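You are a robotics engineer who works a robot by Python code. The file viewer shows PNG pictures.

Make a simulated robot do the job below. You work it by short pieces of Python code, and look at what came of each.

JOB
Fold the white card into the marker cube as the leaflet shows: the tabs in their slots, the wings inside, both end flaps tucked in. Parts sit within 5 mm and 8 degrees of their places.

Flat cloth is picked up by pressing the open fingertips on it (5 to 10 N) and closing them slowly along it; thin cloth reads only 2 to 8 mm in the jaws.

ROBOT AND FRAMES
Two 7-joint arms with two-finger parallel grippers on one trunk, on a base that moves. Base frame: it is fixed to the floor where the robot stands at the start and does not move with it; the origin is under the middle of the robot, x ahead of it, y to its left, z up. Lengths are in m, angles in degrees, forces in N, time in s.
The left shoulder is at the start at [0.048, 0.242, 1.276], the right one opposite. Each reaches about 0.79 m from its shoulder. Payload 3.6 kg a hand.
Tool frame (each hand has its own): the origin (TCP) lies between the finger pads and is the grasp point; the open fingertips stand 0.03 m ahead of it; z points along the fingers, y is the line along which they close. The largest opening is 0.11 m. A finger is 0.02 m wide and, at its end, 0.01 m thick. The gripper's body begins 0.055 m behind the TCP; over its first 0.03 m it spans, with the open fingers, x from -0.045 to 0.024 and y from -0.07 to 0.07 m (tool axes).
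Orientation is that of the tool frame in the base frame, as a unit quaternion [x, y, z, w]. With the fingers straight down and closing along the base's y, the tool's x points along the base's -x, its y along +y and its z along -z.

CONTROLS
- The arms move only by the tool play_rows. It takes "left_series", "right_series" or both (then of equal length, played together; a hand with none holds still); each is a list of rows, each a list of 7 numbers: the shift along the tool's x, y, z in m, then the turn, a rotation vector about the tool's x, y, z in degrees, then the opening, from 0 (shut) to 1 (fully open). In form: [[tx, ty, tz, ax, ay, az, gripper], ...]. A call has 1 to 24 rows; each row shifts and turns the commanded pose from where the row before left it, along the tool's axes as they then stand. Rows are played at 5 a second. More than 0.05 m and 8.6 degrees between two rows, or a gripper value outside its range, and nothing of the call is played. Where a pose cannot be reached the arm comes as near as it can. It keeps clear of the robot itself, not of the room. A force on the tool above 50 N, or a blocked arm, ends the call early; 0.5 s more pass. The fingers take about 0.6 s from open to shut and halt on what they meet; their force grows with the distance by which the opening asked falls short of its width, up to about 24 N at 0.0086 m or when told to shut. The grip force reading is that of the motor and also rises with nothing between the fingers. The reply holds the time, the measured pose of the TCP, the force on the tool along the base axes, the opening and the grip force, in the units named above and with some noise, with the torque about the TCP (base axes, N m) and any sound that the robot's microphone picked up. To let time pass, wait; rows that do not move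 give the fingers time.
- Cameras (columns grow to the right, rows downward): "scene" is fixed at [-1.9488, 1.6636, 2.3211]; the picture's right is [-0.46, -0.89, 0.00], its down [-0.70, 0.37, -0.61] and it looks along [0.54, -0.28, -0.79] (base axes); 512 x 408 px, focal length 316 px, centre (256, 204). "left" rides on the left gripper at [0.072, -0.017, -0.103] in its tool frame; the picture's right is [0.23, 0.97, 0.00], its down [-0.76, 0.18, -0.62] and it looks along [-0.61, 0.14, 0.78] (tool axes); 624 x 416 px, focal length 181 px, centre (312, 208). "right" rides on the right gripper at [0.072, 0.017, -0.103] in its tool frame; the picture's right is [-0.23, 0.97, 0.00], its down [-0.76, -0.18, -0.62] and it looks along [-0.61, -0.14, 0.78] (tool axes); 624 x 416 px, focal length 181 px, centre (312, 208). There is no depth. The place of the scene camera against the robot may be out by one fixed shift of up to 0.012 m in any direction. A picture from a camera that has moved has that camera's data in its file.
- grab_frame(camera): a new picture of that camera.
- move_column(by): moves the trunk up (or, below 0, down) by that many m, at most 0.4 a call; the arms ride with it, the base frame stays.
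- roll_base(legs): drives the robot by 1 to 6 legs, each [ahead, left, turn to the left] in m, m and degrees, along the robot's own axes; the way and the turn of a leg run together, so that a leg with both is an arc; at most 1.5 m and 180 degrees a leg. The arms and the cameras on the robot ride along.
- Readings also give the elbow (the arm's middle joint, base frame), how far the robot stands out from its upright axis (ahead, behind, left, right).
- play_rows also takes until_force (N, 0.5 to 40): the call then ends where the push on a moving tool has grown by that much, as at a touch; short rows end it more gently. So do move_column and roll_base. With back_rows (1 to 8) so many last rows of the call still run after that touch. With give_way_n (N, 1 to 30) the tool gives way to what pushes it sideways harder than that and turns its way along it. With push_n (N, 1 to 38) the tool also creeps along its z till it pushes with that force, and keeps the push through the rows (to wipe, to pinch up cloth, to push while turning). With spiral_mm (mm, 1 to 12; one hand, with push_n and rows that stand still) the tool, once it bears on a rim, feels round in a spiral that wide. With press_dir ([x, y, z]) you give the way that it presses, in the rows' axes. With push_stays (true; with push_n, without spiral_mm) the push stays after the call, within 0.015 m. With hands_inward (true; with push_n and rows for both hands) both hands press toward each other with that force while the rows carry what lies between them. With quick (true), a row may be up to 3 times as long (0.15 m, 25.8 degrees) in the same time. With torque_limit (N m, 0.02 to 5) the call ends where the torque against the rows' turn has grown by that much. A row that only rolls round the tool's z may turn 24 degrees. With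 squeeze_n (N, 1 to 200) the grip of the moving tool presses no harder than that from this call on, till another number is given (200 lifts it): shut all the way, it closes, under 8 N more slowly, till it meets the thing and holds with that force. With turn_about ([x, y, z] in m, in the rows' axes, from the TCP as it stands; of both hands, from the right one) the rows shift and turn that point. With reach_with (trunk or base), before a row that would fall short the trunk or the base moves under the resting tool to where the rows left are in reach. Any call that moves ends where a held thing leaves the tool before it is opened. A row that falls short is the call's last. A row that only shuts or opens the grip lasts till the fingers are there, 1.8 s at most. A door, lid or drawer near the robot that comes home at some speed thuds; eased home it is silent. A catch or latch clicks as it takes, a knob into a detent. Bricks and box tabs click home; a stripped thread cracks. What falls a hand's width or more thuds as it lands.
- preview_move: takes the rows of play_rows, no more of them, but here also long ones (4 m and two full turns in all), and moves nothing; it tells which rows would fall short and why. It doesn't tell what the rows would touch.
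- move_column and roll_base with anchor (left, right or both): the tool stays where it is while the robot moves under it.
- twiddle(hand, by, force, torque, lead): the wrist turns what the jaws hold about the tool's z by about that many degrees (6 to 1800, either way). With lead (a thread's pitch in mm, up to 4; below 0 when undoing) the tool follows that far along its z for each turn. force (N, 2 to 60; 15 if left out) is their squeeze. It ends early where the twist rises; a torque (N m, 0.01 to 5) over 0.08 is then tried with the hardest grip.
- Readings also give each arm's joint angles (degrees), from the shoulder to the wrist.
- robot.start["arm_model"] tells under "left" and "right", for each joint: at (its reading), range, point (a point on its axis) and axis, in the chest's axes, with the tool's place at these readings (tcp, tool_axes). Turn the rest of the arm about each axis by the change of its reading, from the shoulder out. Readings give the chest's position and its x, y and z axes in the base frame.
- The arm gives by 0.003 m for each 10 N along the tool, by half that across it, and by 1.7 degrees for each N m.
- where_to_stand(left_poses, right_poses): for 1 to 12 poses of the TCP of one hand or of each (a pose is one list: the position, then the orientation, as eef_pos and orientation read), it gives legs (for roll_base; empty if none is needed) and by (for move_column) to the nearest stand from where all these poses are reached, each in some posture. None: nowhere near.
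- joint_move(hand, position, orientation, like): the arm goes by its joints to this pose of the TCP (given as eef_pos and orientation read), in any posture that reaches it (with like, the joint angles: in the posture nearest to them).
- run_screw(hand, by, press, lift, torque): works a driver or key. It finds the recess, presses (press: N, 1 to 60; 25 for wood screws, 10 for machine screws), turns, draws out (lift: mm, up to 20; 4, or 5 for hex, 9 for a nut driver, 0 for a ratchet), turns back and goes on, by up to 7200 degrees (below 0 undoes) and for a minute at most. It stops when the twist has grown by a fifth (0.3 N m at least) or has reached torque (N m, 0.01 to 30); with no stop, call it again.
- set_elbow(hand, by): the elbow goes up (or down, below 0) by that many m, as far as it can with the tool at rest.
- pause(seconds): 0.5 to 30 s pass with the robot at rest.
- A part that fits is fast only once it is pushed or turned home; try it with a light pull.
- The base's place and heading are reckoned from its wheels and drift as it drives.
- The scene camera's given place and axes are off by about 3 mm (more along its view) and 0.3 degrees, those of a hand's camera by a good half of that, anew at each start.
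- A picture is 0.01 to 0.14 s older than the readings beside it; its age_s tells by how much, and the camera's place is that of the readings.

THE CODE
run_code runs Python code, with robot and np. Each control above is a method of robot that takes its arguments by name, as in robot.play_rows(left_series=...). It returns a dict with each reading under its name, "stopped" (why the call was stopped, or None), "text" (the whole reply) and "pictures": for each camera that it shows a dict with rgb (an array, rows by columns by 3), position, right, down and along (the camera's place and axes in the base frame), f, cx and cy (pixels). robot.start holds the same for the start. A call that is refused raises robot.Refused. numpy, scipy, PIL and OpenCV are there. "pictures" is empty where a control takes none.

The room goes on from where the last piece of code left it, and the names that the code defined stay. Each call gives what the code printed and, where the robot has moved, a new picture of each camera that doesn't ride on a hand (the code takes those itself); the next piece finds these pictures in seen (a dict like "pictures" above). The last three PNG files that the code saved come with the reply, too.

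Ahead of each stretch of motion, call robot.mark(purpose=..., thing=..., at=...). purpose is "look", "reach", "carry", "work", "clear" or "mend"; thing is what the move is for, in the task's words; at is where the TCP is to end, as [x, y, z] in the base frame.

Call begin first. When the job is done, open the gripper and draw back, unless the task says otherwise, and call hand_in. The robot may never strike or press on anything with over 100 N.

Request:
begin()

```text
The code runs in /workdir/runs/start0.
t: 0.0
left_eef_pos: [0.3009, 0.3782, 1.0573]
left_orientation: [0.0, 1.0, 0.001, 0.0]
left_wrist_force: [-0.3, -0.8, -0.4]
left_moment: [0.0, -0.02, 0.01]
left_opening: 0.11
left_finger_force: 0.1
left_joint angles: [20.9, 92.2, -24.0, 134.0, 117.0, -100.0, 74.4]
left_elbow: [0.0717, 0.5582, 1.2825]
right_eef_pos: [0.283, 0.0438, 1.0429]
right_orientation: [0.001, 1.0, 0.001, 0.0]
right_wrist_force: [0.1, -0.1, 0.3]
right_moment: [-0.01, -0.01, 0.0]
right_opening: 0.1101
right_finger_force: 0.1
right_joint angles: [93.0, 3.7, -97.1, 115.3, -125.9, 101.4, -99.5]
right_elbow: [0.3633, -0.2344, 1.2659]
trunk travel left (down, up): [-0.391, 0.372]
robot x, y, heading: [0.0038, 0.0013, 0.1]
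stands out: [0.424, 0.27, 0.622, 0.303]
chest position: [0.0281, 0.0016, 1.2767]
chest axes: [[0.9969, 0.0, -0.0786], [0.0, 1.0, -0.0002], [0.0786, 0.0002, 0.9969]]
at 0 s; pictures: scene
```

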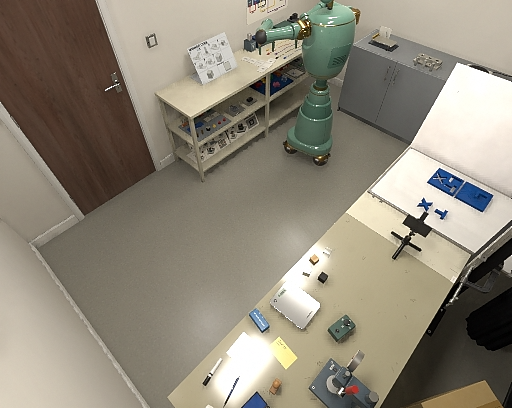

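```python
from PIL import Image
import json
print(robot.start.keys())
print(json.dumps(robot.start['arm_model'],default=str))
def save(p,name,scale=1):
    im=Image.fromarray(np.asarray(p['rgb']).astype(np.uint8))
    if scale!=1: im=im.resize((int(im.width*scale),int(im.height*scale)),Image.LANCZOS)
    im.save(name)
P={}
for c in ['left','right','scene']:
    r=robot.grab_frame(camera=c)
    P[c]=r['pictures'][c]
    print({k:v for k,v in P[c].items() if k!='rgb'})
    save(P[c],c+'.png',2)
print(r.keys())
```

```text
dict_keys(['stopped', 'text', 't', 'left_eef_pos', 'left_orientation', 'left_wrist_force', 'left_moment', 'left_opening', 'left_finger_force', 'left_joint angles', 'left_elbow', 'right_eef_pos', 'right_orientation', 'right_wrist_force', 'right_moment', 'right_opening', 'right_finger_force', 'right_joint angles', 'right_elbow', 'trunk travel left (down, up)', 'robot x, y, heading', 'stands out', 'chest position', 'chest axes', 'pictures', 'arm_model'])
{"left": {"at": [20.94, 92.18, -24.02, 134.03, 117.04, -100.02, 74.36], "range": [[-66.0, 170.0], [-23.0, 147.0], [-147.0, 147.0], [2.0, 144.0], [-164.0, 164.0], [-164.0, 164.0], [-172.0, 172.0]], "point": [[0.0195, 0.1734, 0.0003], [0.0195, 0.2414, 0.0003], [0.0182, 0.335, 0.0036], [0.0444, 0.5537, 0.0099], [0.1314, 0.5119, 0.0038], [0.2738, 0.3781, -0.0086], [0.2781, 0.3782, -0.0634]], "axis": [[0.0, -1.0, -0.0002], [0.9338, -0.0001, 0.3578], [0.0137, -0.9993, -0.0358], [-0.0536, 0.035, -0.9979], [-0.7274, 0.6833, 0.063], [-0.8704, -0.2345, 0.433], [-0.0786, -0.0004, 0.9969]], "slides": [false, false, false, false, false, false, false], "tcp": [0.2887, 0.3782, -0.198], "tool_axes": [[-0.9969, -0.0011, -0.0786], [-0.0011, 1.0, 0.0003], [0.0786, 0.0004, -0.9969]]}, "right": {"at": [92.98, 3.72, -97.07, 115.27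, -125.88, 101.42, -99.54], "range": [[-66.0, 170.0], [-23.0, 147.0], [-147.0, 147.0], [2.0, 144.0], [-164.0, 164.0], [-164.0, 164.0], [-172.0, 172.0]], "point": [[0.0195, -0.174, 0.0002], [0.0195, -0.242, 0.0002], [0.1128, -0.2481, 0.0051], [0.3325, -0.2333, 0.013], [0.3263, -0.1376, 0.0009], [0.2556, 0.0432, -0.0246], [0.2599, 0.0432, -0.0794]], "axis": [[0.0, -1.0, -0.0002], [0.0524, 0.0002, -0.9986], [0.9965, -0.0648, 0.0523], [-0.0441, 0.1226, 0.9915], [-0.3615, 0.9232, -0.1302], [-0.8119, 0.1441, -0.5657], [0.0787, 0.0003, -0.9969]], "slides": [false, false, false, false, false, false, false], "tcp": [0.2705, 0.0433, -0.214], "tool_axes": [[-0.9969, 0.0005, -0.0787], [0.0005, 1.0, 0.0004], [0.0787, 0.0003, -0.9969]]}}
{'position': array([0.2295, 0.3609, 1.1607]), 'right': array([-2.293e-01,  9.734e-01,  1.000e-04]), 'down': array([0.7617, 0.1793, 0.6227]), 'along': array([ 0.606 ,  0.1428, -0.7825]), 'f': 181.0, 'cx': 312.0, 'cy': 208.0, 'age_s': 0.115}
{'position': array([0.2097, 0.0604, 1.1446]), 'right': array([0.2286, 0.9735, 0.0014]), 'down': array([ 0.7619, -0.1798,  0.6223]), 'along': array([ 0.6061, -0.1412, -0.7828]), 'f': 181.0, 'cx': 312.0, 'cy': 208.0, 'age_s': 0.116}
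{'position': array([-1.9488,  1.6636,  2.3211]), 'right': array([-0.4638, -0.8859,  0.    ]), 'down': array([-0.6998,  0.3663, -0.6132]), 'along': array([ 0.5433, -0.2844, -0.7899]), 'f': 316.2, 'cx': 256.0, 'cy': 204.0, 'age_s': 0.126}
dict_keys(['stopped', 'text', 'taken', 'pictures'])
at 0 s; pictures: left.png, right.png, scene.png
```

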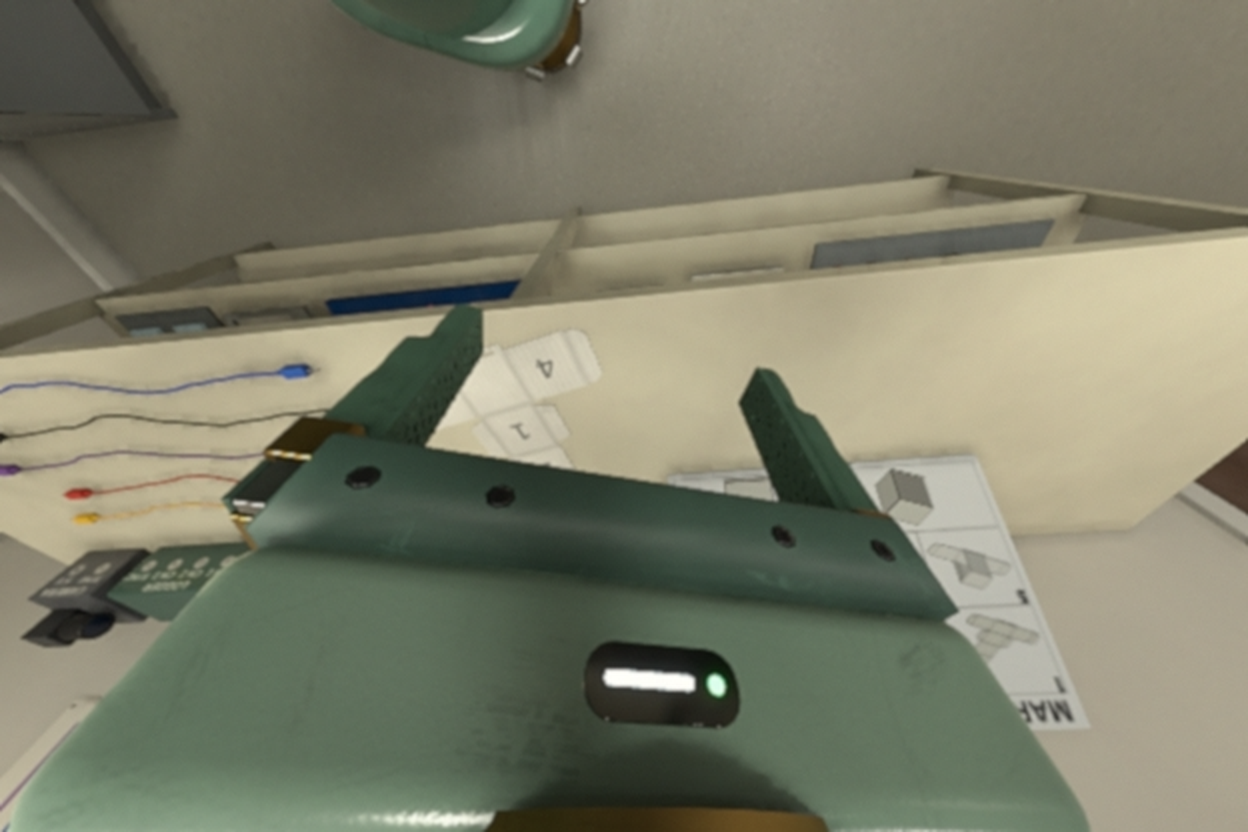

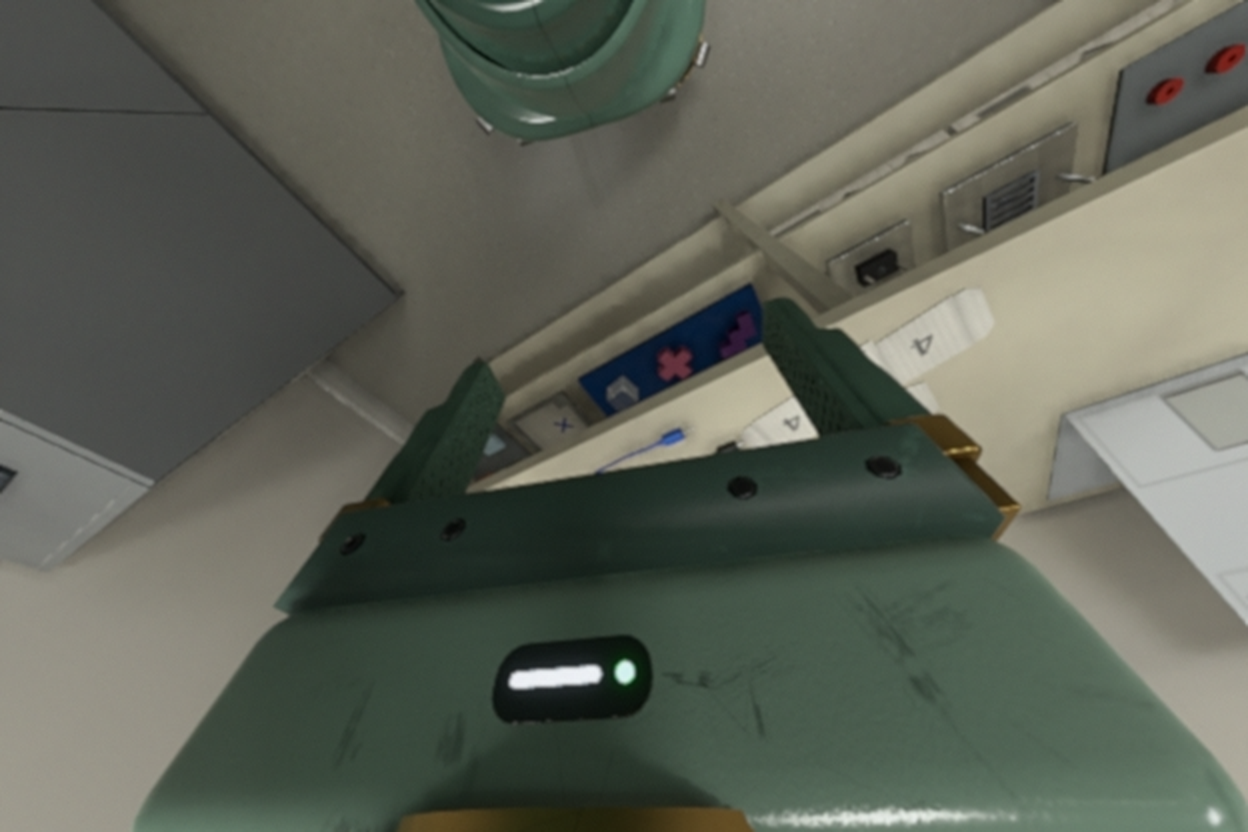

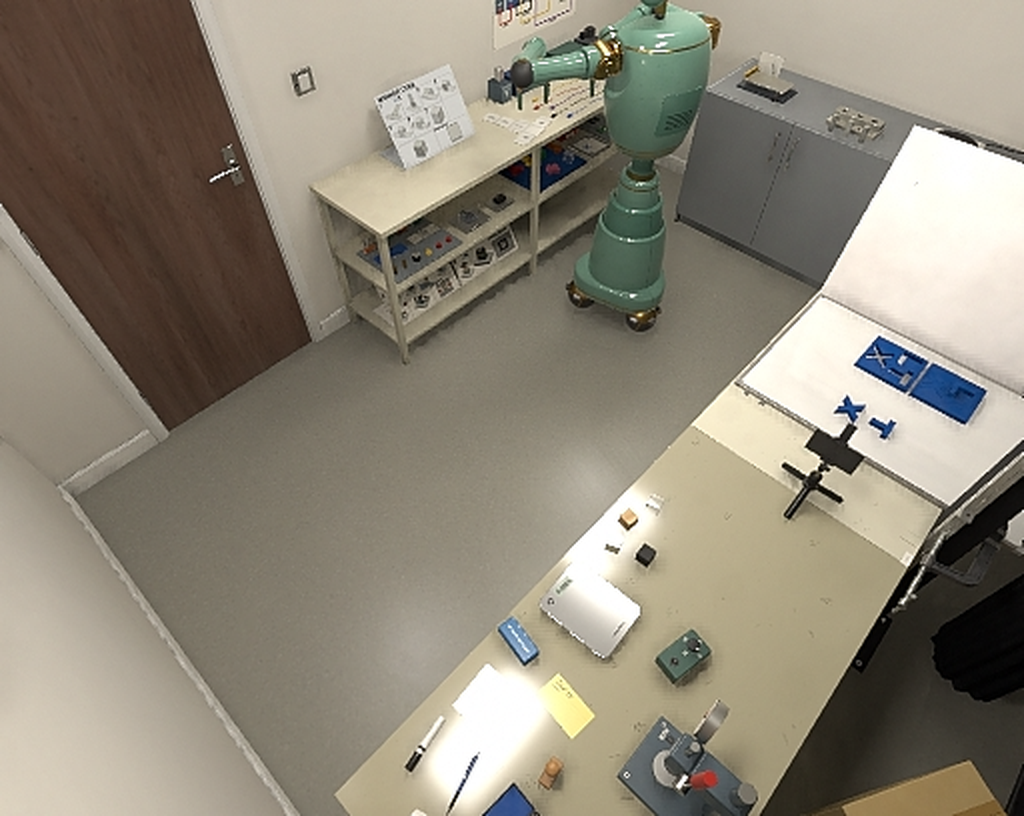

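```python
from scipy.spatial.transform import Rotation as Rot
import cv2
def ray(p,u,v):
    d=np.array(p['along'])+np.array(p['right'])*(u-p['cx'])/p['f']+np.array(p['down'])*(v-p['cy'])/p['f']
    return np.array(p['position']),d/np.linalg.norm(d)
def onz(p,u,v,z):
    o,d=ray(p,u,v); return o+d*(z-o[2])/d[2]
def proj(p,X):
    X=np.asarray(X,float)-np.array(p['position'])
    w=X@np.array(p['along'])
    return np.stack([p['cx']+p['f']*(X@np.array(p['right']))/w,p['cy']+p['f']*(X@np.array(p['down']))/w],-1)
def tri(obs):
    A=np.zeros((3,3));b=np.zeros(3)
    for p,u,v in obs:
        o,d=ray(p,u,v);M=np.eye(3)-np.outer(d,d);A+=M;b+=M@o
    X=np.linalg.solve(A,b)
    return X,[np.round(proj(p,X)-[u,v],1) for p,u,v in obs]
def crop(p,box,name,scale=6):
    im=Image.fromarray(np.asarray(p['rgb']).astype(np.uint8)).crop(box)
    im.resize((im.width*scale,im.height*scale),Image.BICUBIC).save(name)
def avg(c,n=6):
    ps=[robot.grab_frame(camera=c)['pictures'][c] for i in range(n)]
    p=dict(ps[-1]);p['rgb']=np.mean([np.asarray(q['rgb'],float) for q in ps],0)
    for k in ['position','right','down','along']: p[k]=np.mean([q[k] for q in ps],0)
    return p
S0=avg('scene');L0=avg('left');R0=avg('right')
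crop(S0,(175,15,315,105),'a.png',9)
crop(L0,(180,130,400,260),'b.png',6)
print(tri([(L0,545/2,368/2),(R0,922/2,346/2)]))
```

```text
(array([0.45557094, 0.32273088, 0.80495039]), [array([ 0.2, -0.8]), array([0. , 0.9])])
at 0 s; pictures: a.png, b.png
```

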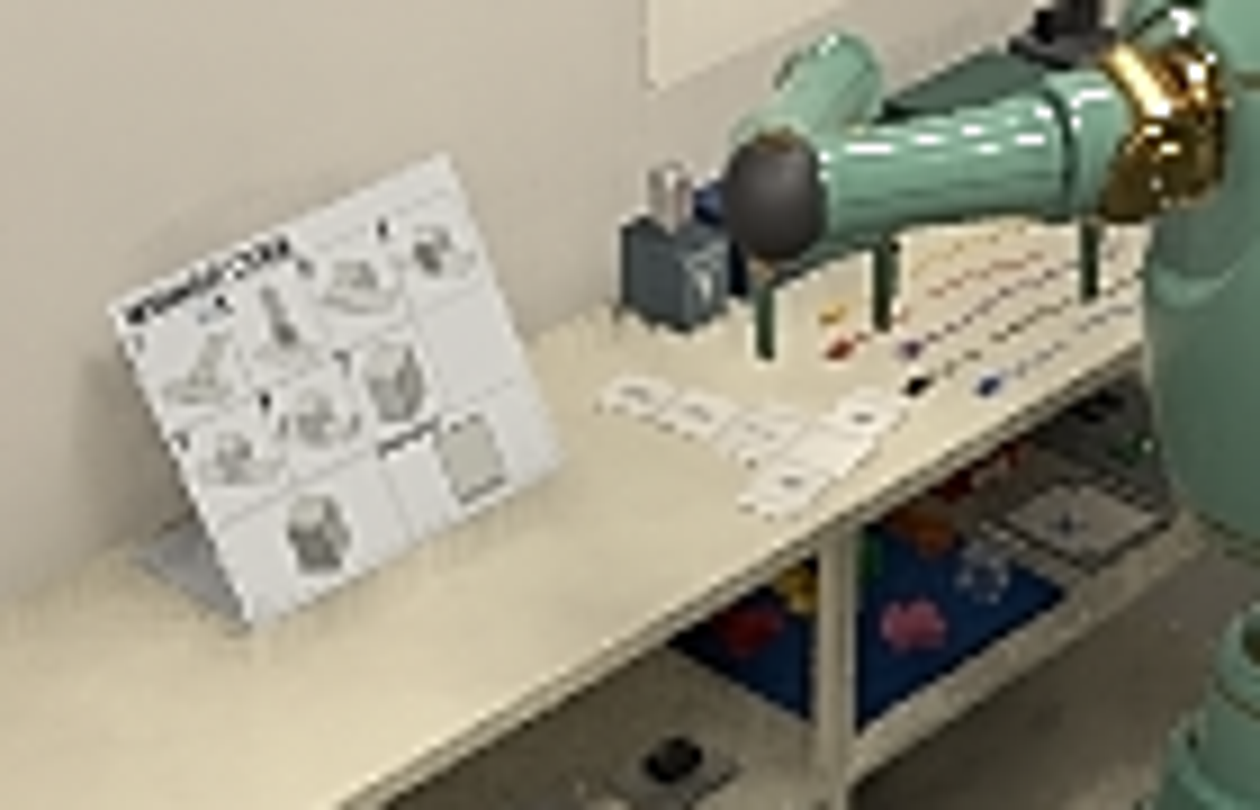

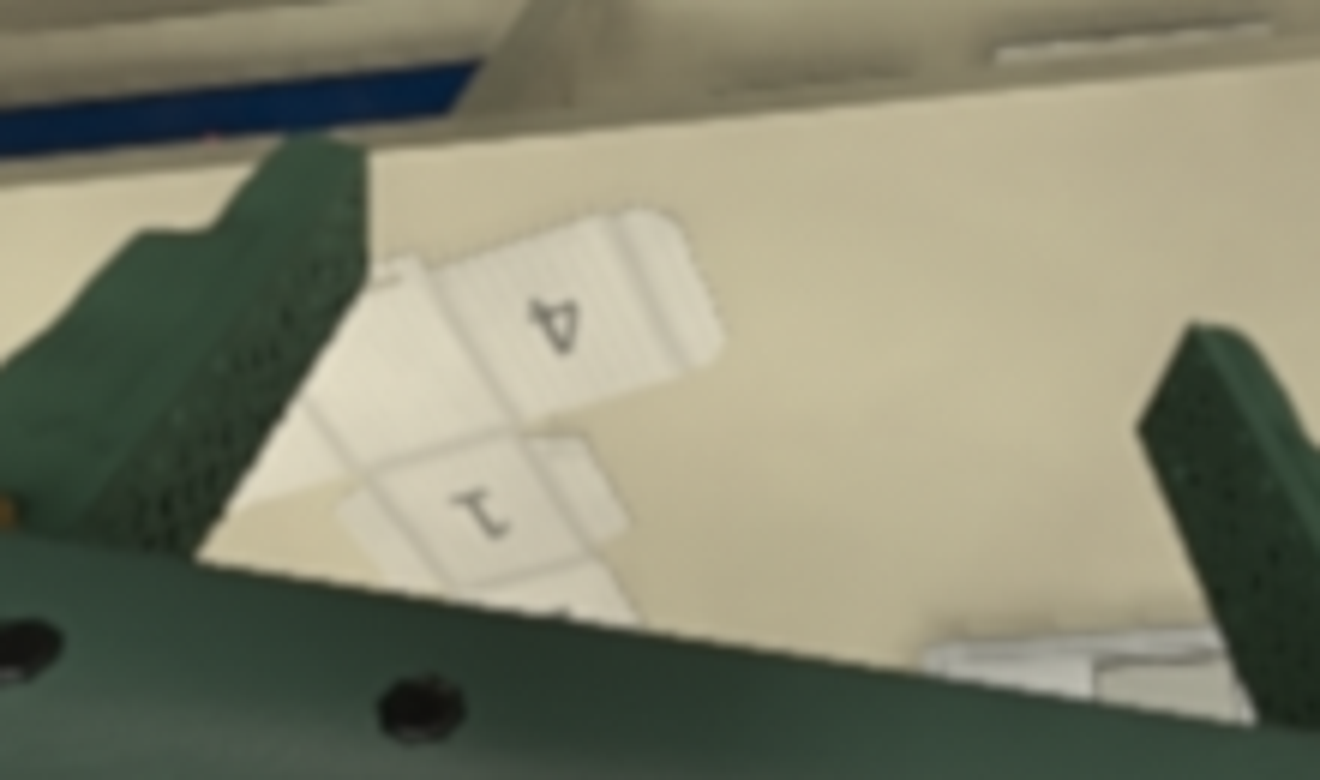

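```python
print(tri([(S0,203,84.8),(L0,487.5,228)]))
print(tri([(S0,186.7,48.9),(L0,544,363.5)]))
print(tri([(S0,238,66.3),(L0,334,237),(R0,530,207)]))
def ortho(p,z,x0,x1,y0,y1,res=0.0005,name=None,grid=0.05):
    # up = +x, left=+y
    xs=np.arange(x1,x0,-res);ys=np.arange(y1,y0,-res)
    X,Y=np.meshgrid(xs,ys,indexing='ij')
    uv=proj(p,np.stack([X,Y,np.full_like(X,z)],-1)).astype(np.float32)-0.5
    im=cv2.remap(np.asarray(p['rgb']).astype(np.float32),uv[...,0],uv[...,1],cv2.INTER_CUBIC)
    im=np.clip(im,0,255).astype(np.uint8).copy()
    if grid:
        for x in np.arange(np.ceil(x0/grid)*grid,x1,grid):
            r=int(round((x1-x)/res))
            cv2.putText(im,'%.2f'%x,(0,r+4),0,0.4,(255,0,0),1)
            for y in np.arange(np.ceil(y0/grid)*grid,y1,grid):
                c=int(round((y1-y)/res));cv2.drawMarker(im,(c,r),(255,0,0),cv2.MARKER_CROSS,5,1)
        for y in np.arange(np.ceil(y0/grid)*grid,y1,grid):
            c=int(round((y1-y)/res));cv2.putText(im,'%.2f'%y,(c-14,12),0,0.4,(255,0,0),1)
    if name: Image.fromarray(im).save(name)
    return im
ortho(L0,0.803,0.3,0.9,-0.1,0.9,0.001,'a.png');ortho(S0,0.803,0.3,0.95,-0.2,0.9,0.001,'b.png');ortho(R0,0.803,0.3,0.9,-0.1,0.9,0.001,'c.png');
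```

```text
(array([0.46387271, 0.91738431, 0.79989918]), [array([-0.1, -0.2]), array([-0.2, -0.7])])
(array([0.60618448, 0.96573294, 1.0605707 ]), [array([-0.1, -0.5]), array([-0.6, -2.1])])
(array([0.59942369, 0.51626579, 0.79779597]), [array([ 0., -0.]), array([ 0.7, -0.5]), array([-0.6,  0.7])])
at 0 s; pictures: a.png, b.png, c.png
```

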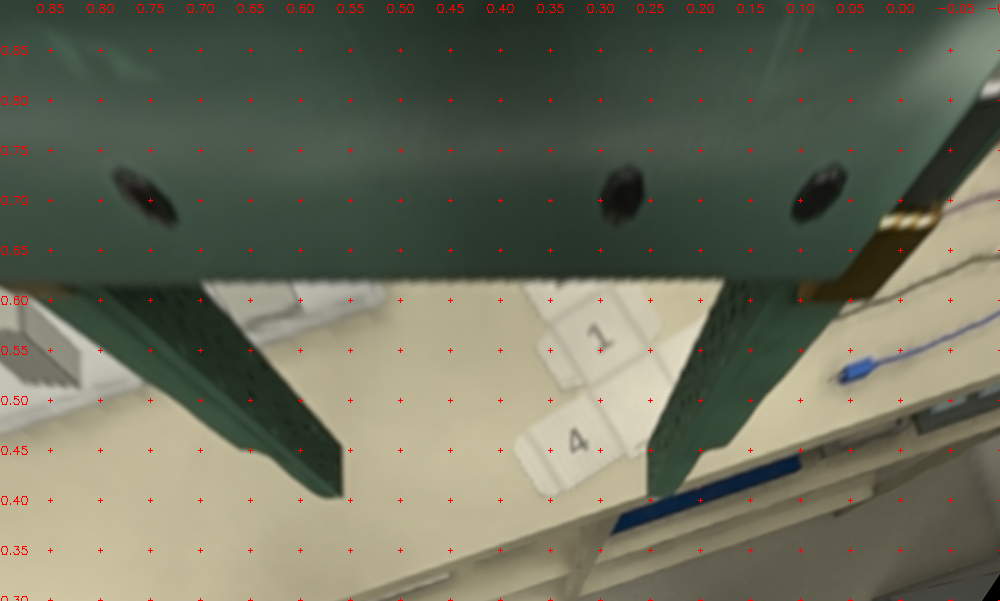

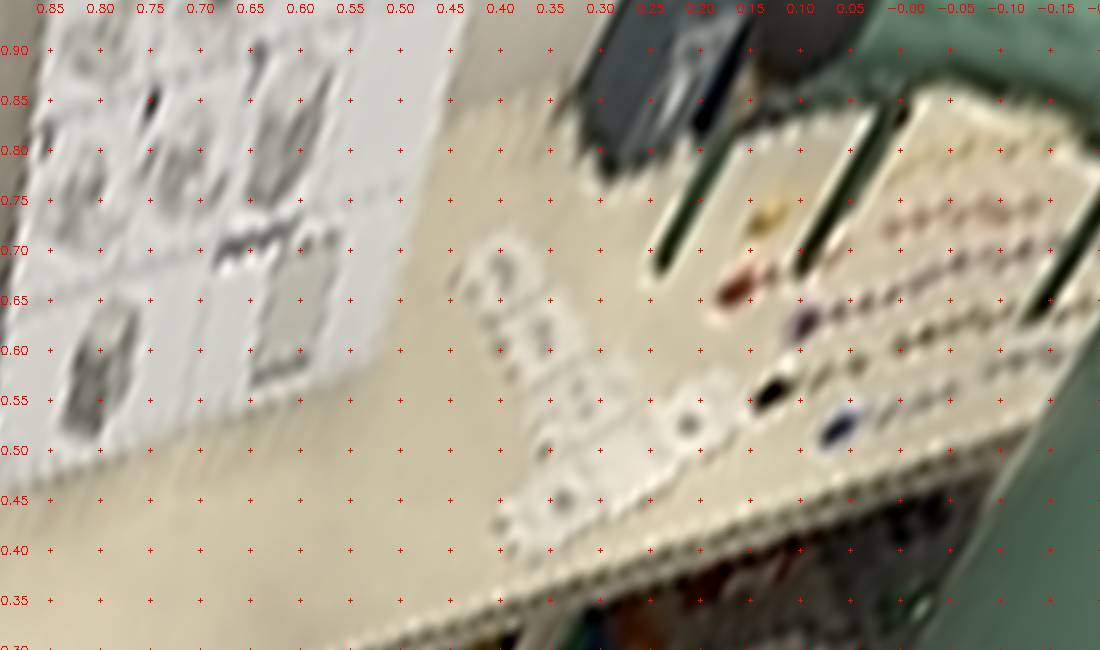

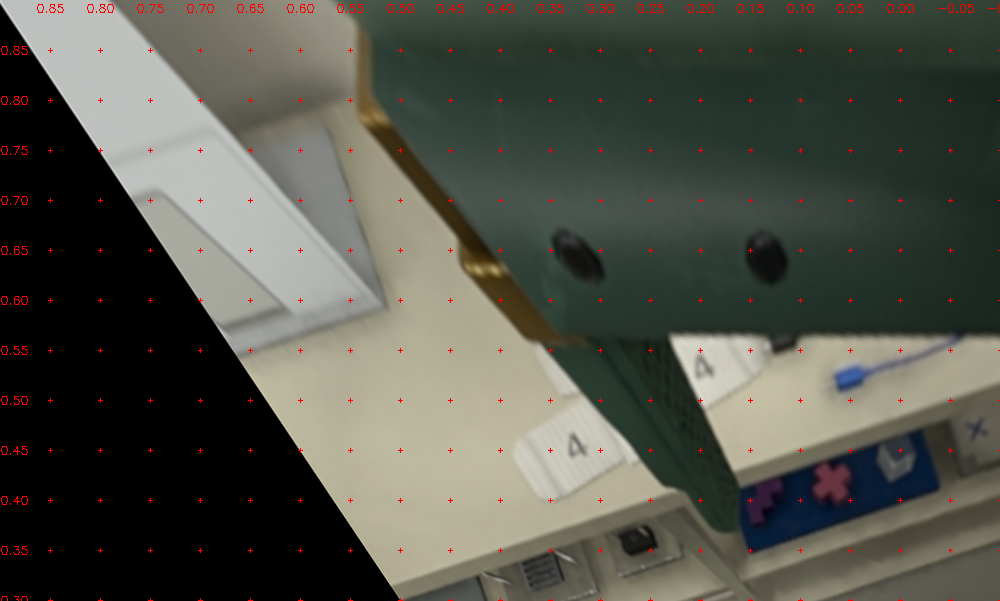

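```python
from scipy.spatial.transform import Slerp
ST=dict(robot.start)
def upd(r):
    for k,v in r.items():
        if k!='pictures': ST[k]=v
    return r
def pose(h): return np.array(ST[h+'_eef_pos'],float),Rot.from_quat(ST[h+'_orientation'])
def Rzx(z,x):
    z=np.array(z,float);z/=np.linalg.norm(z);x=np.array(x,float);x-=z*(x@z);x/=np.linalg.norm(x)
    return Rot.from_matrix(np.stack([x,np.cross(z,x),z],1))
def Rzy(z,y):
    z=np.array(z,float);z/=np.linalg.norm(z);y=np.array(y,float);y-=z*(y@z);y/=np.linalg.norm(y)
    return Rot.from_matrix(np.stack([np.cross(y,z),y,z],1))
def seg(a,b,n=None,dl=0.04,da=7.5):
    (p0,R0_,g0),(p1,R1_,g1)=a,b
    p0=np.array(p0,float);p1=np.array(p1,float)
    rv=(R0_.inv()*R1_).as_rotvec()
    if n is None: n=max(1,int(np.ceil(np.linalg.norm(p1-p0)/dl)),int(np.ceil(np.degrees(np.linalg.norm(rv))/da)))
    return [(p0+(p1-p0)*t,R0_*Rot.from_rotvec(rv*t),g0+(g1-g0)*t) for t in np.arange(1,n+1)/n]
def torows(start,poses):
    p,R=start[:2];rows=[]
    for q,Q,g in poses:
        rows.append([*map(float,R.inv().apply(np.array(q)-p)),*map(float,np.degrees((R.inv()*Q).as_rotvec())),float(np.clip(g,0,1))]);p,R=np.array(q),Q
    return rows
def show(r=None):
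    r=r or ST
    print('t',ST['t'],'stopped',r.get('stopped'))
    for h in ['left','right']:
        print(h,ST[h+'_eef_pos'],ST[h+'_orientation'],'F',ST[h+'_wrist_force'],'open',ST[h+'_opening'],ST[h+'_finger_force'],'q',ST[h+'_joint angles'])
Rl=Rzx([0.658,0.222,-0.719],[-0.682,-0.229,-0.695])
tgt=np.array([0.492,0.721,1.041])
rows=torows(pose('left'),seg((*pose('left'),1),(tgt,Rl,1)))
pv=robot.preview_move(left_series=rows);print(pv['text'],pv.keys())
```

```text
every row is in reach dict_keys(['stopped', 'text', 'every row is in reach', 'pictures'])
at 0 s; pictures: scene
```

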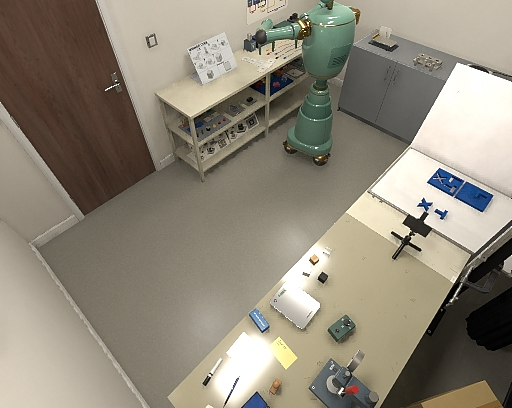

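```python
robot.mark(purpose='look',thing='leaflet',at=tgt.tolist())
r=upd(robot.play_rows(left_series=rows));print(r['text'])
L1=avg('left',10)
Image.fromarray(L1['rgb'].astype(np.uint8)).rotate(180).resize((1560,1040),Image.BICUBIC).save('a.png')
def planeview(p,o,ex,ey,w,h,res,name=None):
    U,V=np.meshgrid(np.arange(w[0],w[1],res),np.arange(h[1],h[0],-res))
    X=np.array(o)+U[...,None]*np.array(ex)+V[...,None]*np.array(ey)
    uv=proj(p,X).astype(np.float32)-0.5
    im=np.clip(cv2.remap(np.asarray(p['rgb']).astype(np.float32),uv[...,0],uv[...,1],cv2.INTER_LANCZOS4),0,255).astype(np.uint8)
    if name: Image.fromarray(im).save(name)
    return im
lo=np.array([0.464,0.917,0.80]);lex=np.array([0.319,-0.948,0]);ley=np.array([0.474,0.16,0.866])
planeview(L1,lo,lex,ley,(-0.02,0.44),(-0.02,0.32),0.0003,'b.png');
```

```text
t: 2.6
left_eef_pos: [0.4876, 0.7202, 1.0396]
left_orientation: [-0.151, 0.915, 0.06, 0.369]
left_wrist_force: [0.1, -0.1, 0.3]
left_moment: [0.0, -0.02, 0.01]
left_opening: 0.11
left_finger_force: 0.0
left_joint angles: [35.3, 78.0, -34.3, 60.7, 98.3, -44.9, 5.8]
left_elbow: [0.1083, 0.5447, 1.2196]
right_eef_pos: [0.2832, 0.0438, 1.0426]
right_orientation: [0.001, 1.0, 0.001, 0.0]
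right_wrist_force: [0.0, 0.9, -0.3]
right_moment: [0.0, 0.01, -0.01]
right_opening: 0.1101
right_finger_force: 0.0
right_joint angles: [93.0, 3.7, -97.1, 115.1, -125.9, 101.4, -99.6]
right_elbow: [0.3602, -0.2313, 1.2613]
left joints allow a turn about the tool's z of: [170.0, -160.0]
trunk travel left (down, up): [-0.391, 0.372]
robot x, y, heading: [0.0038, 0.0013, 0.1]
stands out: [0.535, 0.27, 0.791, 0.303]
chest position: [0.0279, 0.0014, 1.2768]
chest axes: [[0.9969, 0.0, -0.0785], [0.0, 1.0, -0.0001], [0.0785, 0.0001, 0.9969]]
at 3 s; pictures: scene, a.png, b.png
```

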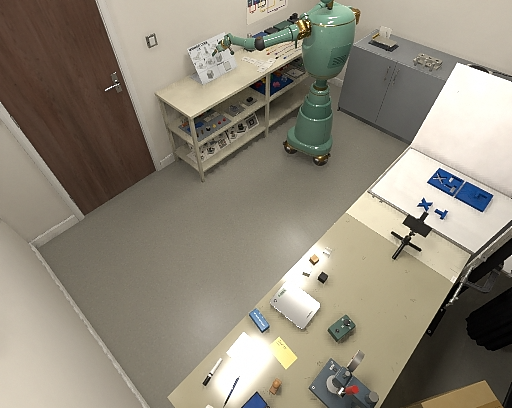

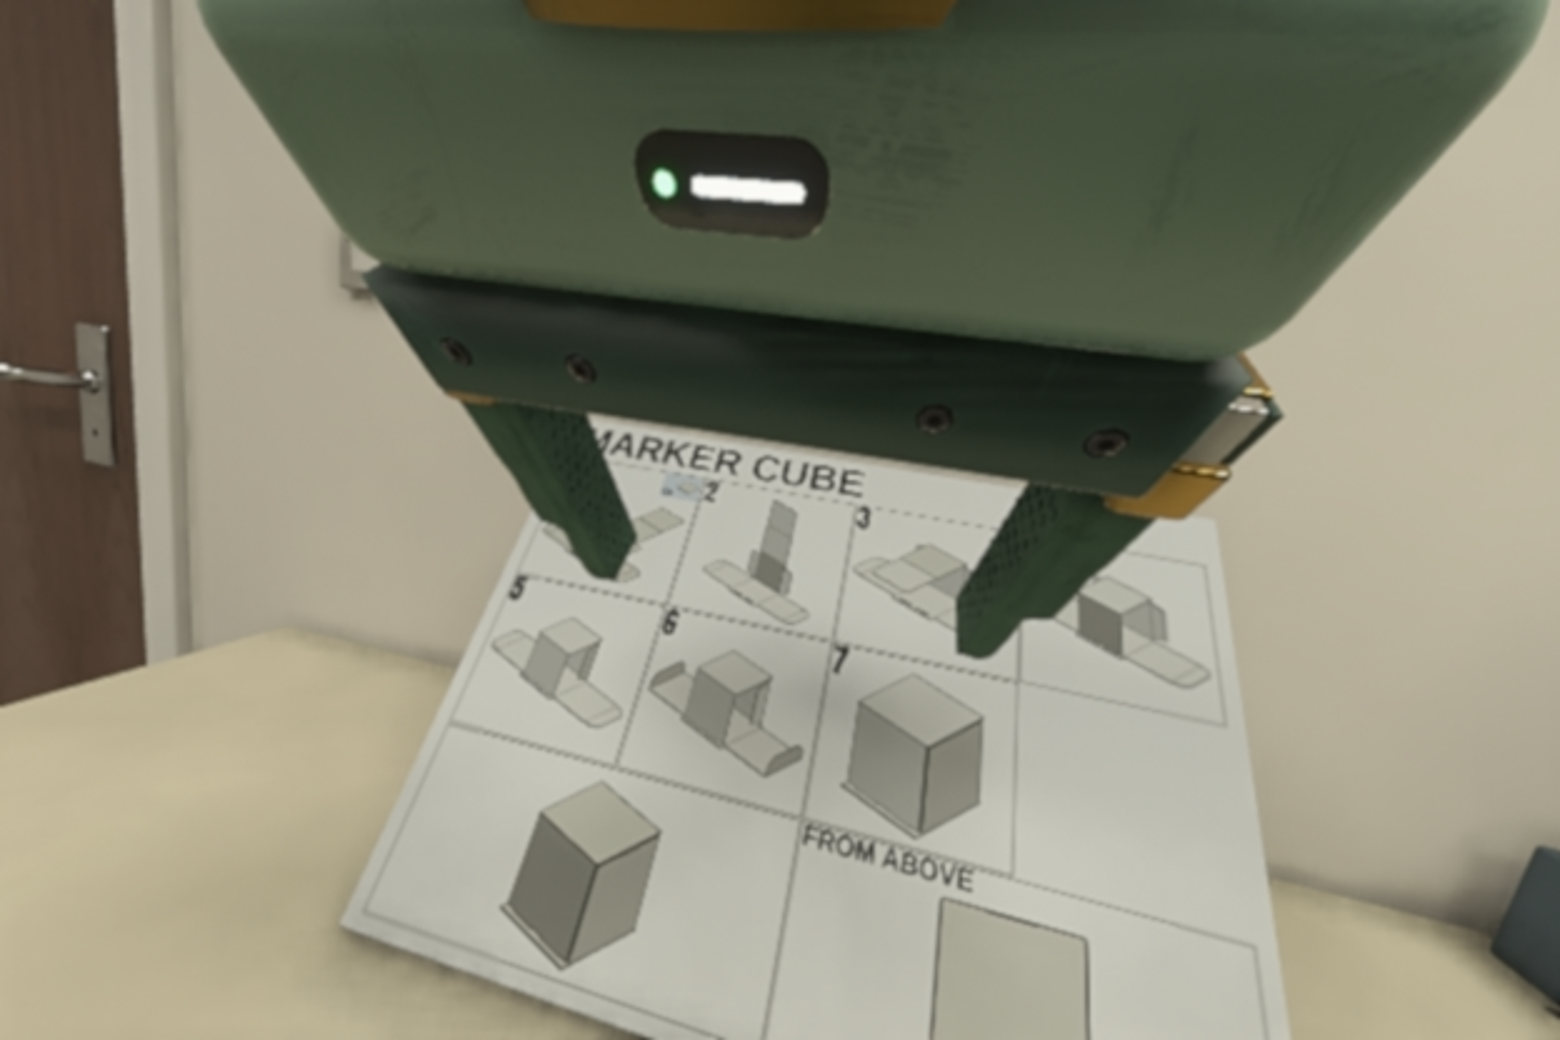

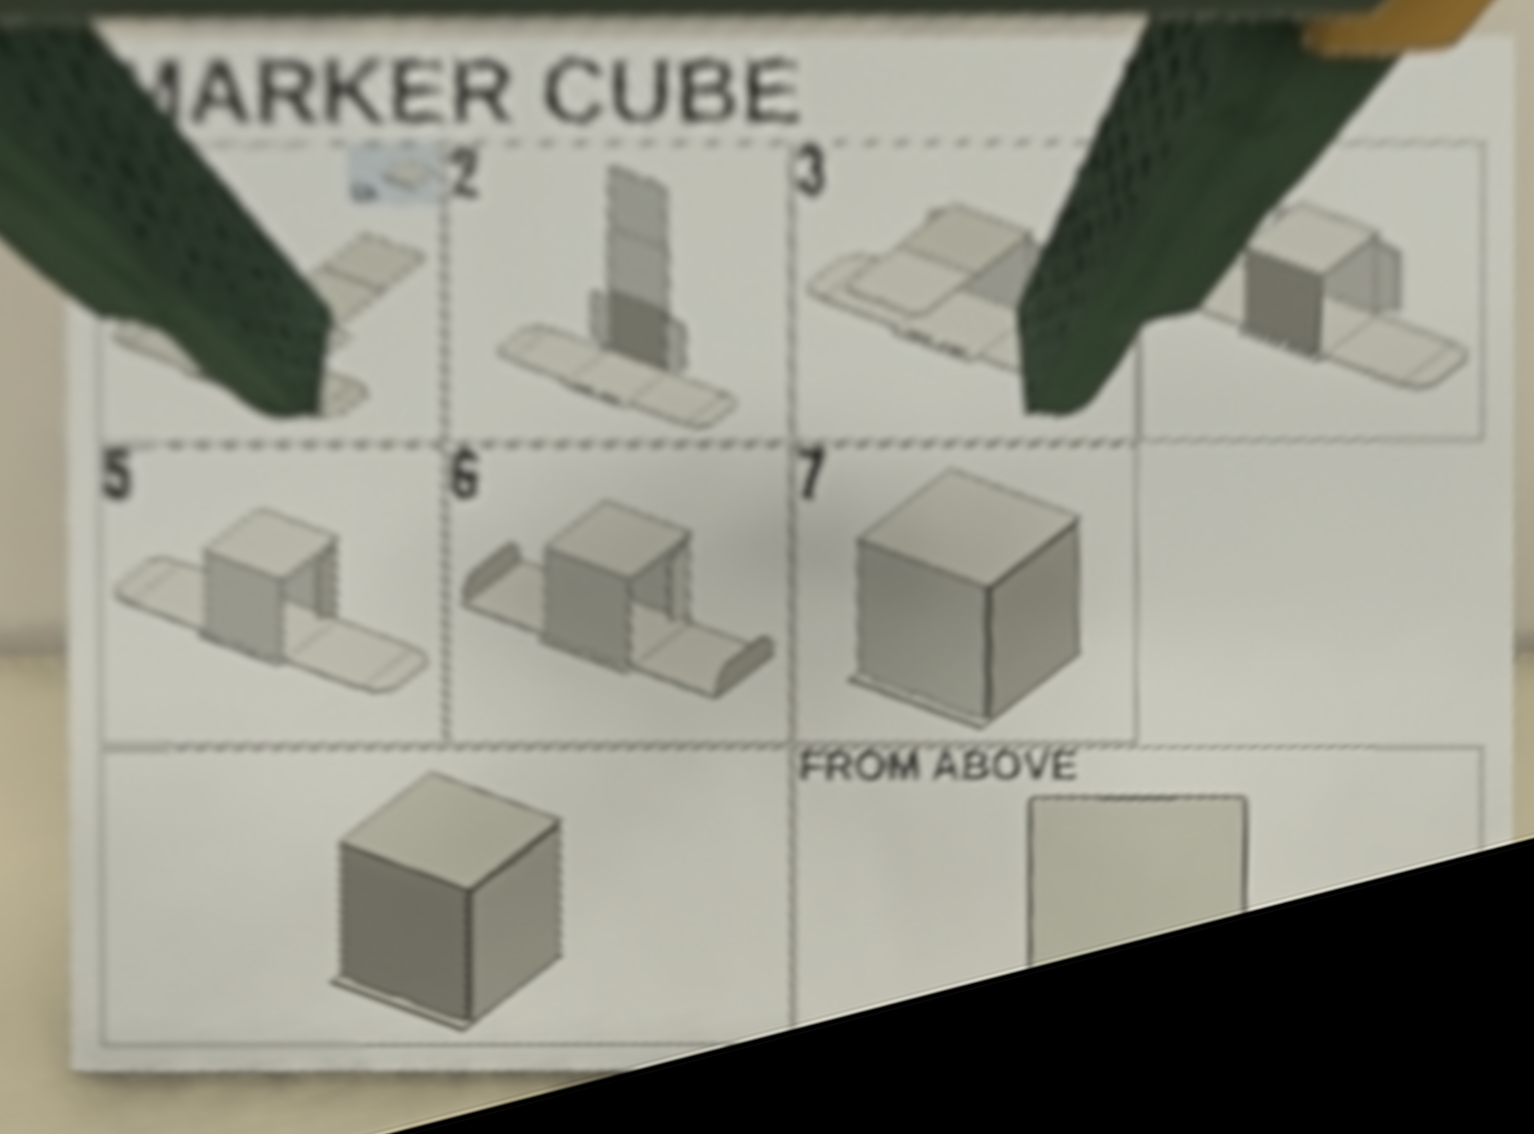

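```python
CMD={'left':None,'right':None}
def cur(h):
    if CMD[h] is None: return (*pose(h),min(1,ST[h+'_opening']/0.11))
    return CMD[h]
hd=np.radians(31);U=np.array([np.cos(hd),np.sin(hd),0]);V=np.array([-np.sin(hd),np.cos(hd),0]);Z=np.array([0,0,1.])
C=np.array([0.495,0.26,0.80])
Rd=Rzx(-Z,-U)
tgt=C+0.075*U+0.017*V+0.18*Z
ps=seg(cur('left'),(tgt,Rd,1),n=12)
print(robot.preview_move(left_series=torows(cur('left'),ps))['text'])
robot.mark(purpose='reach',thing='white card',at=tgt.tolist())
rows=torows(cur('left'),ps)
r=upd(robot.play_rows(left_series=rows[:8]));L2=avg('left',10)
r=upd(robot.play_rows(left_series=rows[8:]));L3=avg('left',10);show(r);print(tgt)
def view(p,name,s=2.5,rot=180):
    Image.fromarray(np.asarray(p['rgb']).astype(np.uint8)).rotate(rot).resize((int(624*s),int(416*s)),Image.BICUBIC).save(name)
view(L2,'a.png',2,0);view(L3,'b.png',2,0)
planeview(L3,C,-V,U,(-0.17,0.17),(-0.08,0.30),0.0003,'c.png');
```

```text
every row is in reach
t 6.3 stopped None
left [0.5532, 0.3157, 0.9833] [-0.265, 0.964, 0.0, -0.001] F [-0.6, -0.2, 0.4] open 0.11 0.1 q [65.1, 38.5, -57.5, 71.7, 103.3, -116.4, 95.4]
right [0.283, 0.0441, 1.0432] [0.001, 1.0, 0.001, 0.0] F [1.1, -0.1, 0.2] open 0.1101 0.0 q [93.0, 3.7, -97.0, 115.2, -125.8, 101.4, -99.6]
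[0.5505319 0.3131997 0.98     ]
at 6 s; pictures: scene, a.png, b.png, c.png
```

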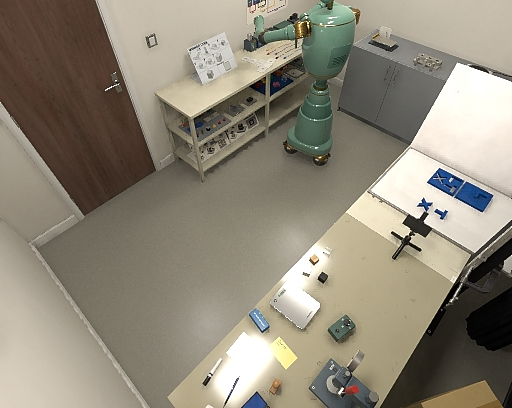

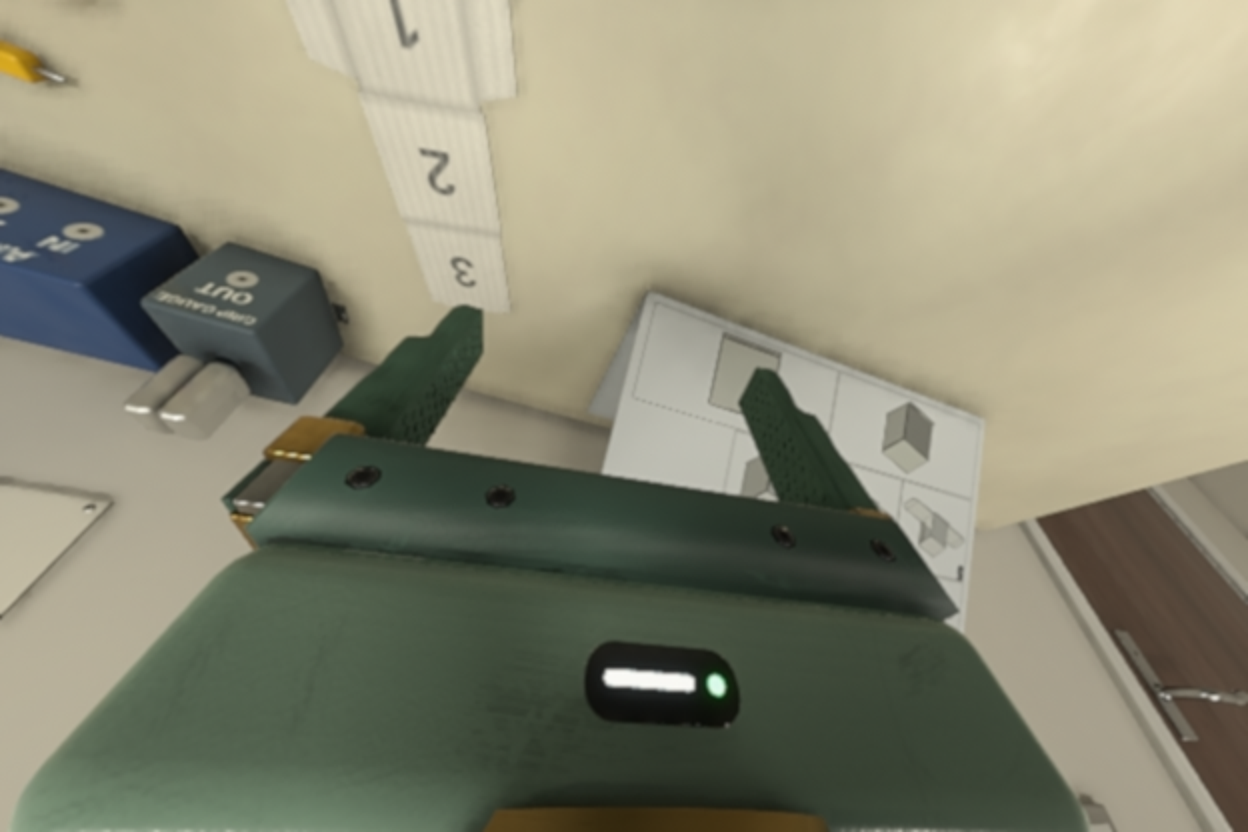

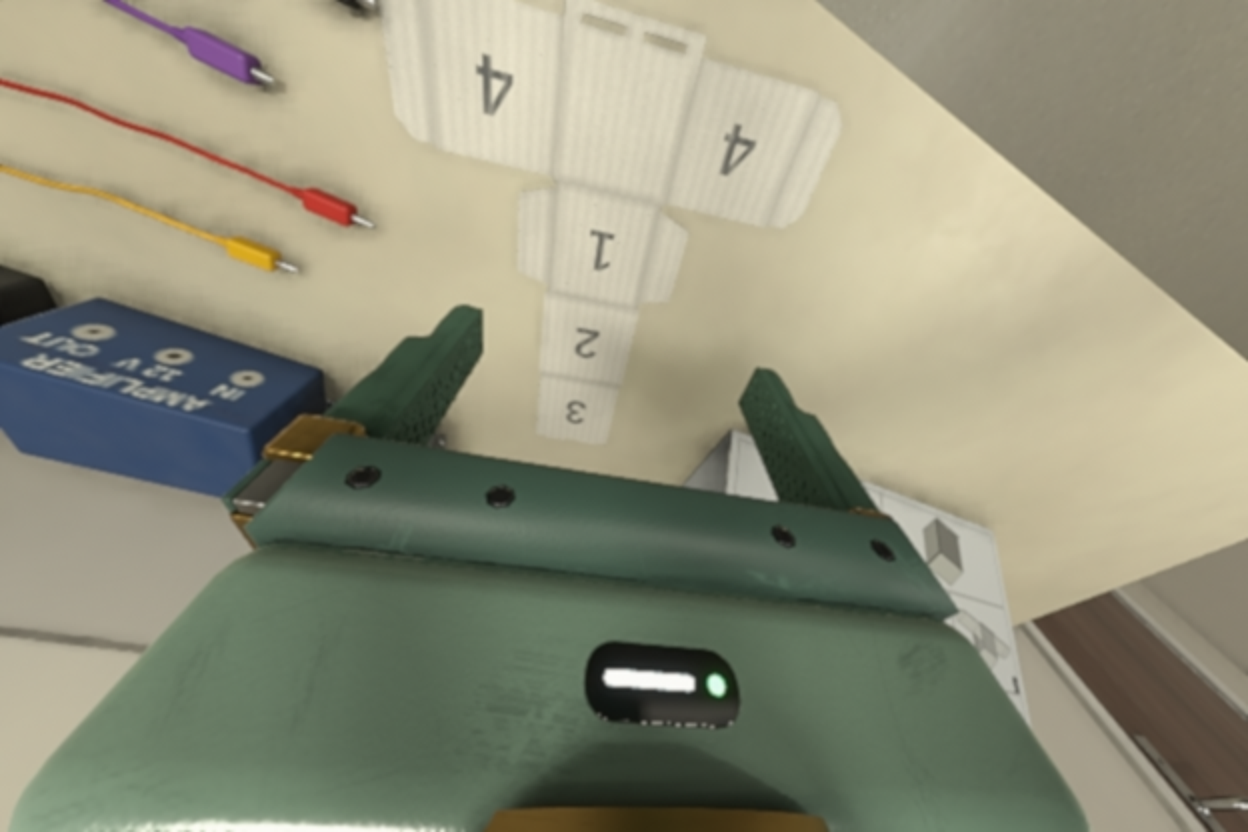

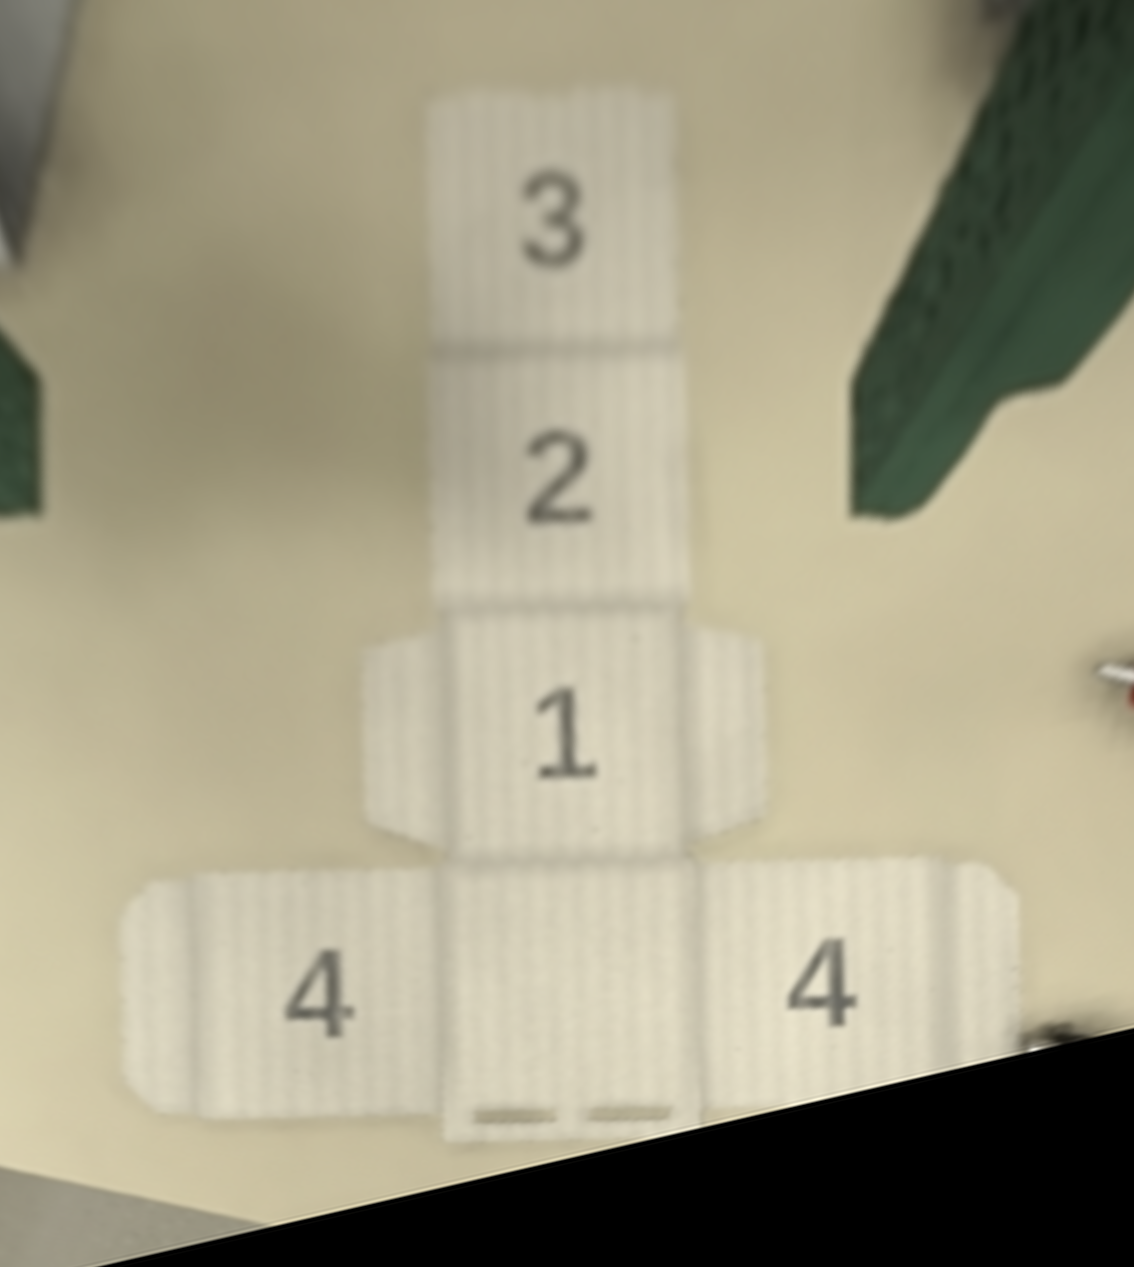

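```python
def enh(p):
    q=dict(p);a=np.asarray(p['rgb'],float)
    return q
def pv_grid(p,o,ex,ey,w,h,res,name=None,step=0.01,gain=2.0,lines=None):
    im=planeview(p,o,ex,ey,w,h,res).astype(float)
    m=np.median(im,(0,1));im=np.clip((im-m)*gain+150,0,255).astype(np.uint8).copy()
    for a in np.arange(np.ceil(w[0]/step),w[1]/step):
        c=int(round((a*step-w[0])/res));cv2.putText(im,'%d'%round(a*step*1000),(c-10,12),0,0.35,(255,0,0),1)
        for b in np.arange(np.ceil(h[0]/step),h[1]/step):
            r=int(round((h[1]-b*step)/res));cv2.circle(im,(c,r),1,(255,0,0),-1)
    for b in np.arange(np.ceil(h[0]/step),h[1]/step):
        r=int(round((h[1]-b*step)/res));cv2.putText(im,'%d'%round(b*step*1000),(0,r+4),0,0.35,(255,0,0),1)
    if name: Image.fromarray(im).save(name)
    return im
# heights of the digits by matching views
def match_z(pa,pb,c,half=0.02,zs=np.arange(0.785,0.825,0.0005)):
    out=[]
    for z in zs:
        o,d=np.array(pa['position']),np.array(c)-np.array(pa['position']);cc=o+d*(z-o[2])/d[2]
        a=planeview(pa,cc,-V,U,(-half,half),(-half,half),0.0004).mean(2).astype(np.float32)
        b=planeview(pb,cc,-V,U,(-half-0.006,half+0.006),(-half-0.006,half+0.006),0.0004).mean(2).astype(np.float32)
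        m=cv2.matchTemplate(b,a,cv2.TM_CCOEFF_NORMED);i=np.unravel_index(m.argmax(),m.shape)
        if m.max()>0.8: out.append((np.hypot(i[0]-15,i[1]-15)*0.4,round(z,4),m.max()))
    return sorted(out)[:3]
print('2',match_z(L3,L2,C+0.157*U+0.002*V));print('3',match_z(L3,L2,C+0.234*U+0.004*V))
print('1',match_z(L3,L0,C+0.080*U));print('4L',match_z(L3,L0,C+0.002*U+0.074*V),match_z(L3,R0,C+0.002*U+0.074*V))
hd=np.radians(32.2);U=np.array([np.cos(hd),np.sin(hd),0]);V=np.array([-np.sin(hd),np.cos(hd),0])
C=np.array([0.495,0.26,0.802])+0.0035*U-0.001*V
pv_grid(L3,C,-V,U,(-0.145,0.145),(-0.055,0.125),0.0002,'a.png');
pv_grid(L3,C,-V,U,(-0.07,0.07),(0.1,0.29),0.0002,'b.png');
pv_grid(L2,C,-V,U,(-0.07,0.07),(0.1,0.29),0.0002,'c.png');
```

```text
2 [(np.float64(0.0), np.float64(0.803), np.float32(0.9443438)), (np.float64(0.4), np.float64(0.8025), np.float32(0.94454044)), (np.float64(0.4), np.float64(0.8035), np.float32(0.9456748))]
3 [(np.float64(0.4), np.float64(0.802), np.float32(0.9778017)), (np.float64(0.5656854249492381), np.float64(0.8025), np.float32(0.97917414)), (np.float64(0.8), np.float64(0.8015), np.float32(0.97788614))]
1 [(np.float64(0.0), np.float64(0.804), np.float32(0.9202144)), (np.float64(0.0), np.float64(0.8045), np.float32(0.9202863)), (np.float64(0.5656854249492381), np.float64(0.8035), np.float32(0.92132926))]
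4L [(np.float64(0.4), np.float64(0.803), np.float32(0.9549258)), (np.float64(0.4), np.float64(0.8035), np.float32(0.9551191)), (np.float64(0.8), np.float64(0.8025), np.float32(0.95395654))] [(np.float64(3.2), np.float64(0.7995), np.float32(0.95863795)), (np.float64(3.2249030993194197), np.float64(0.799), np.float32(0.95870906)), (np.float64(3.2984845004941286), np.float64(0.8), np.float32(0.9591236))]
at 6 s; pictures: a.png, b.png, c.png
```

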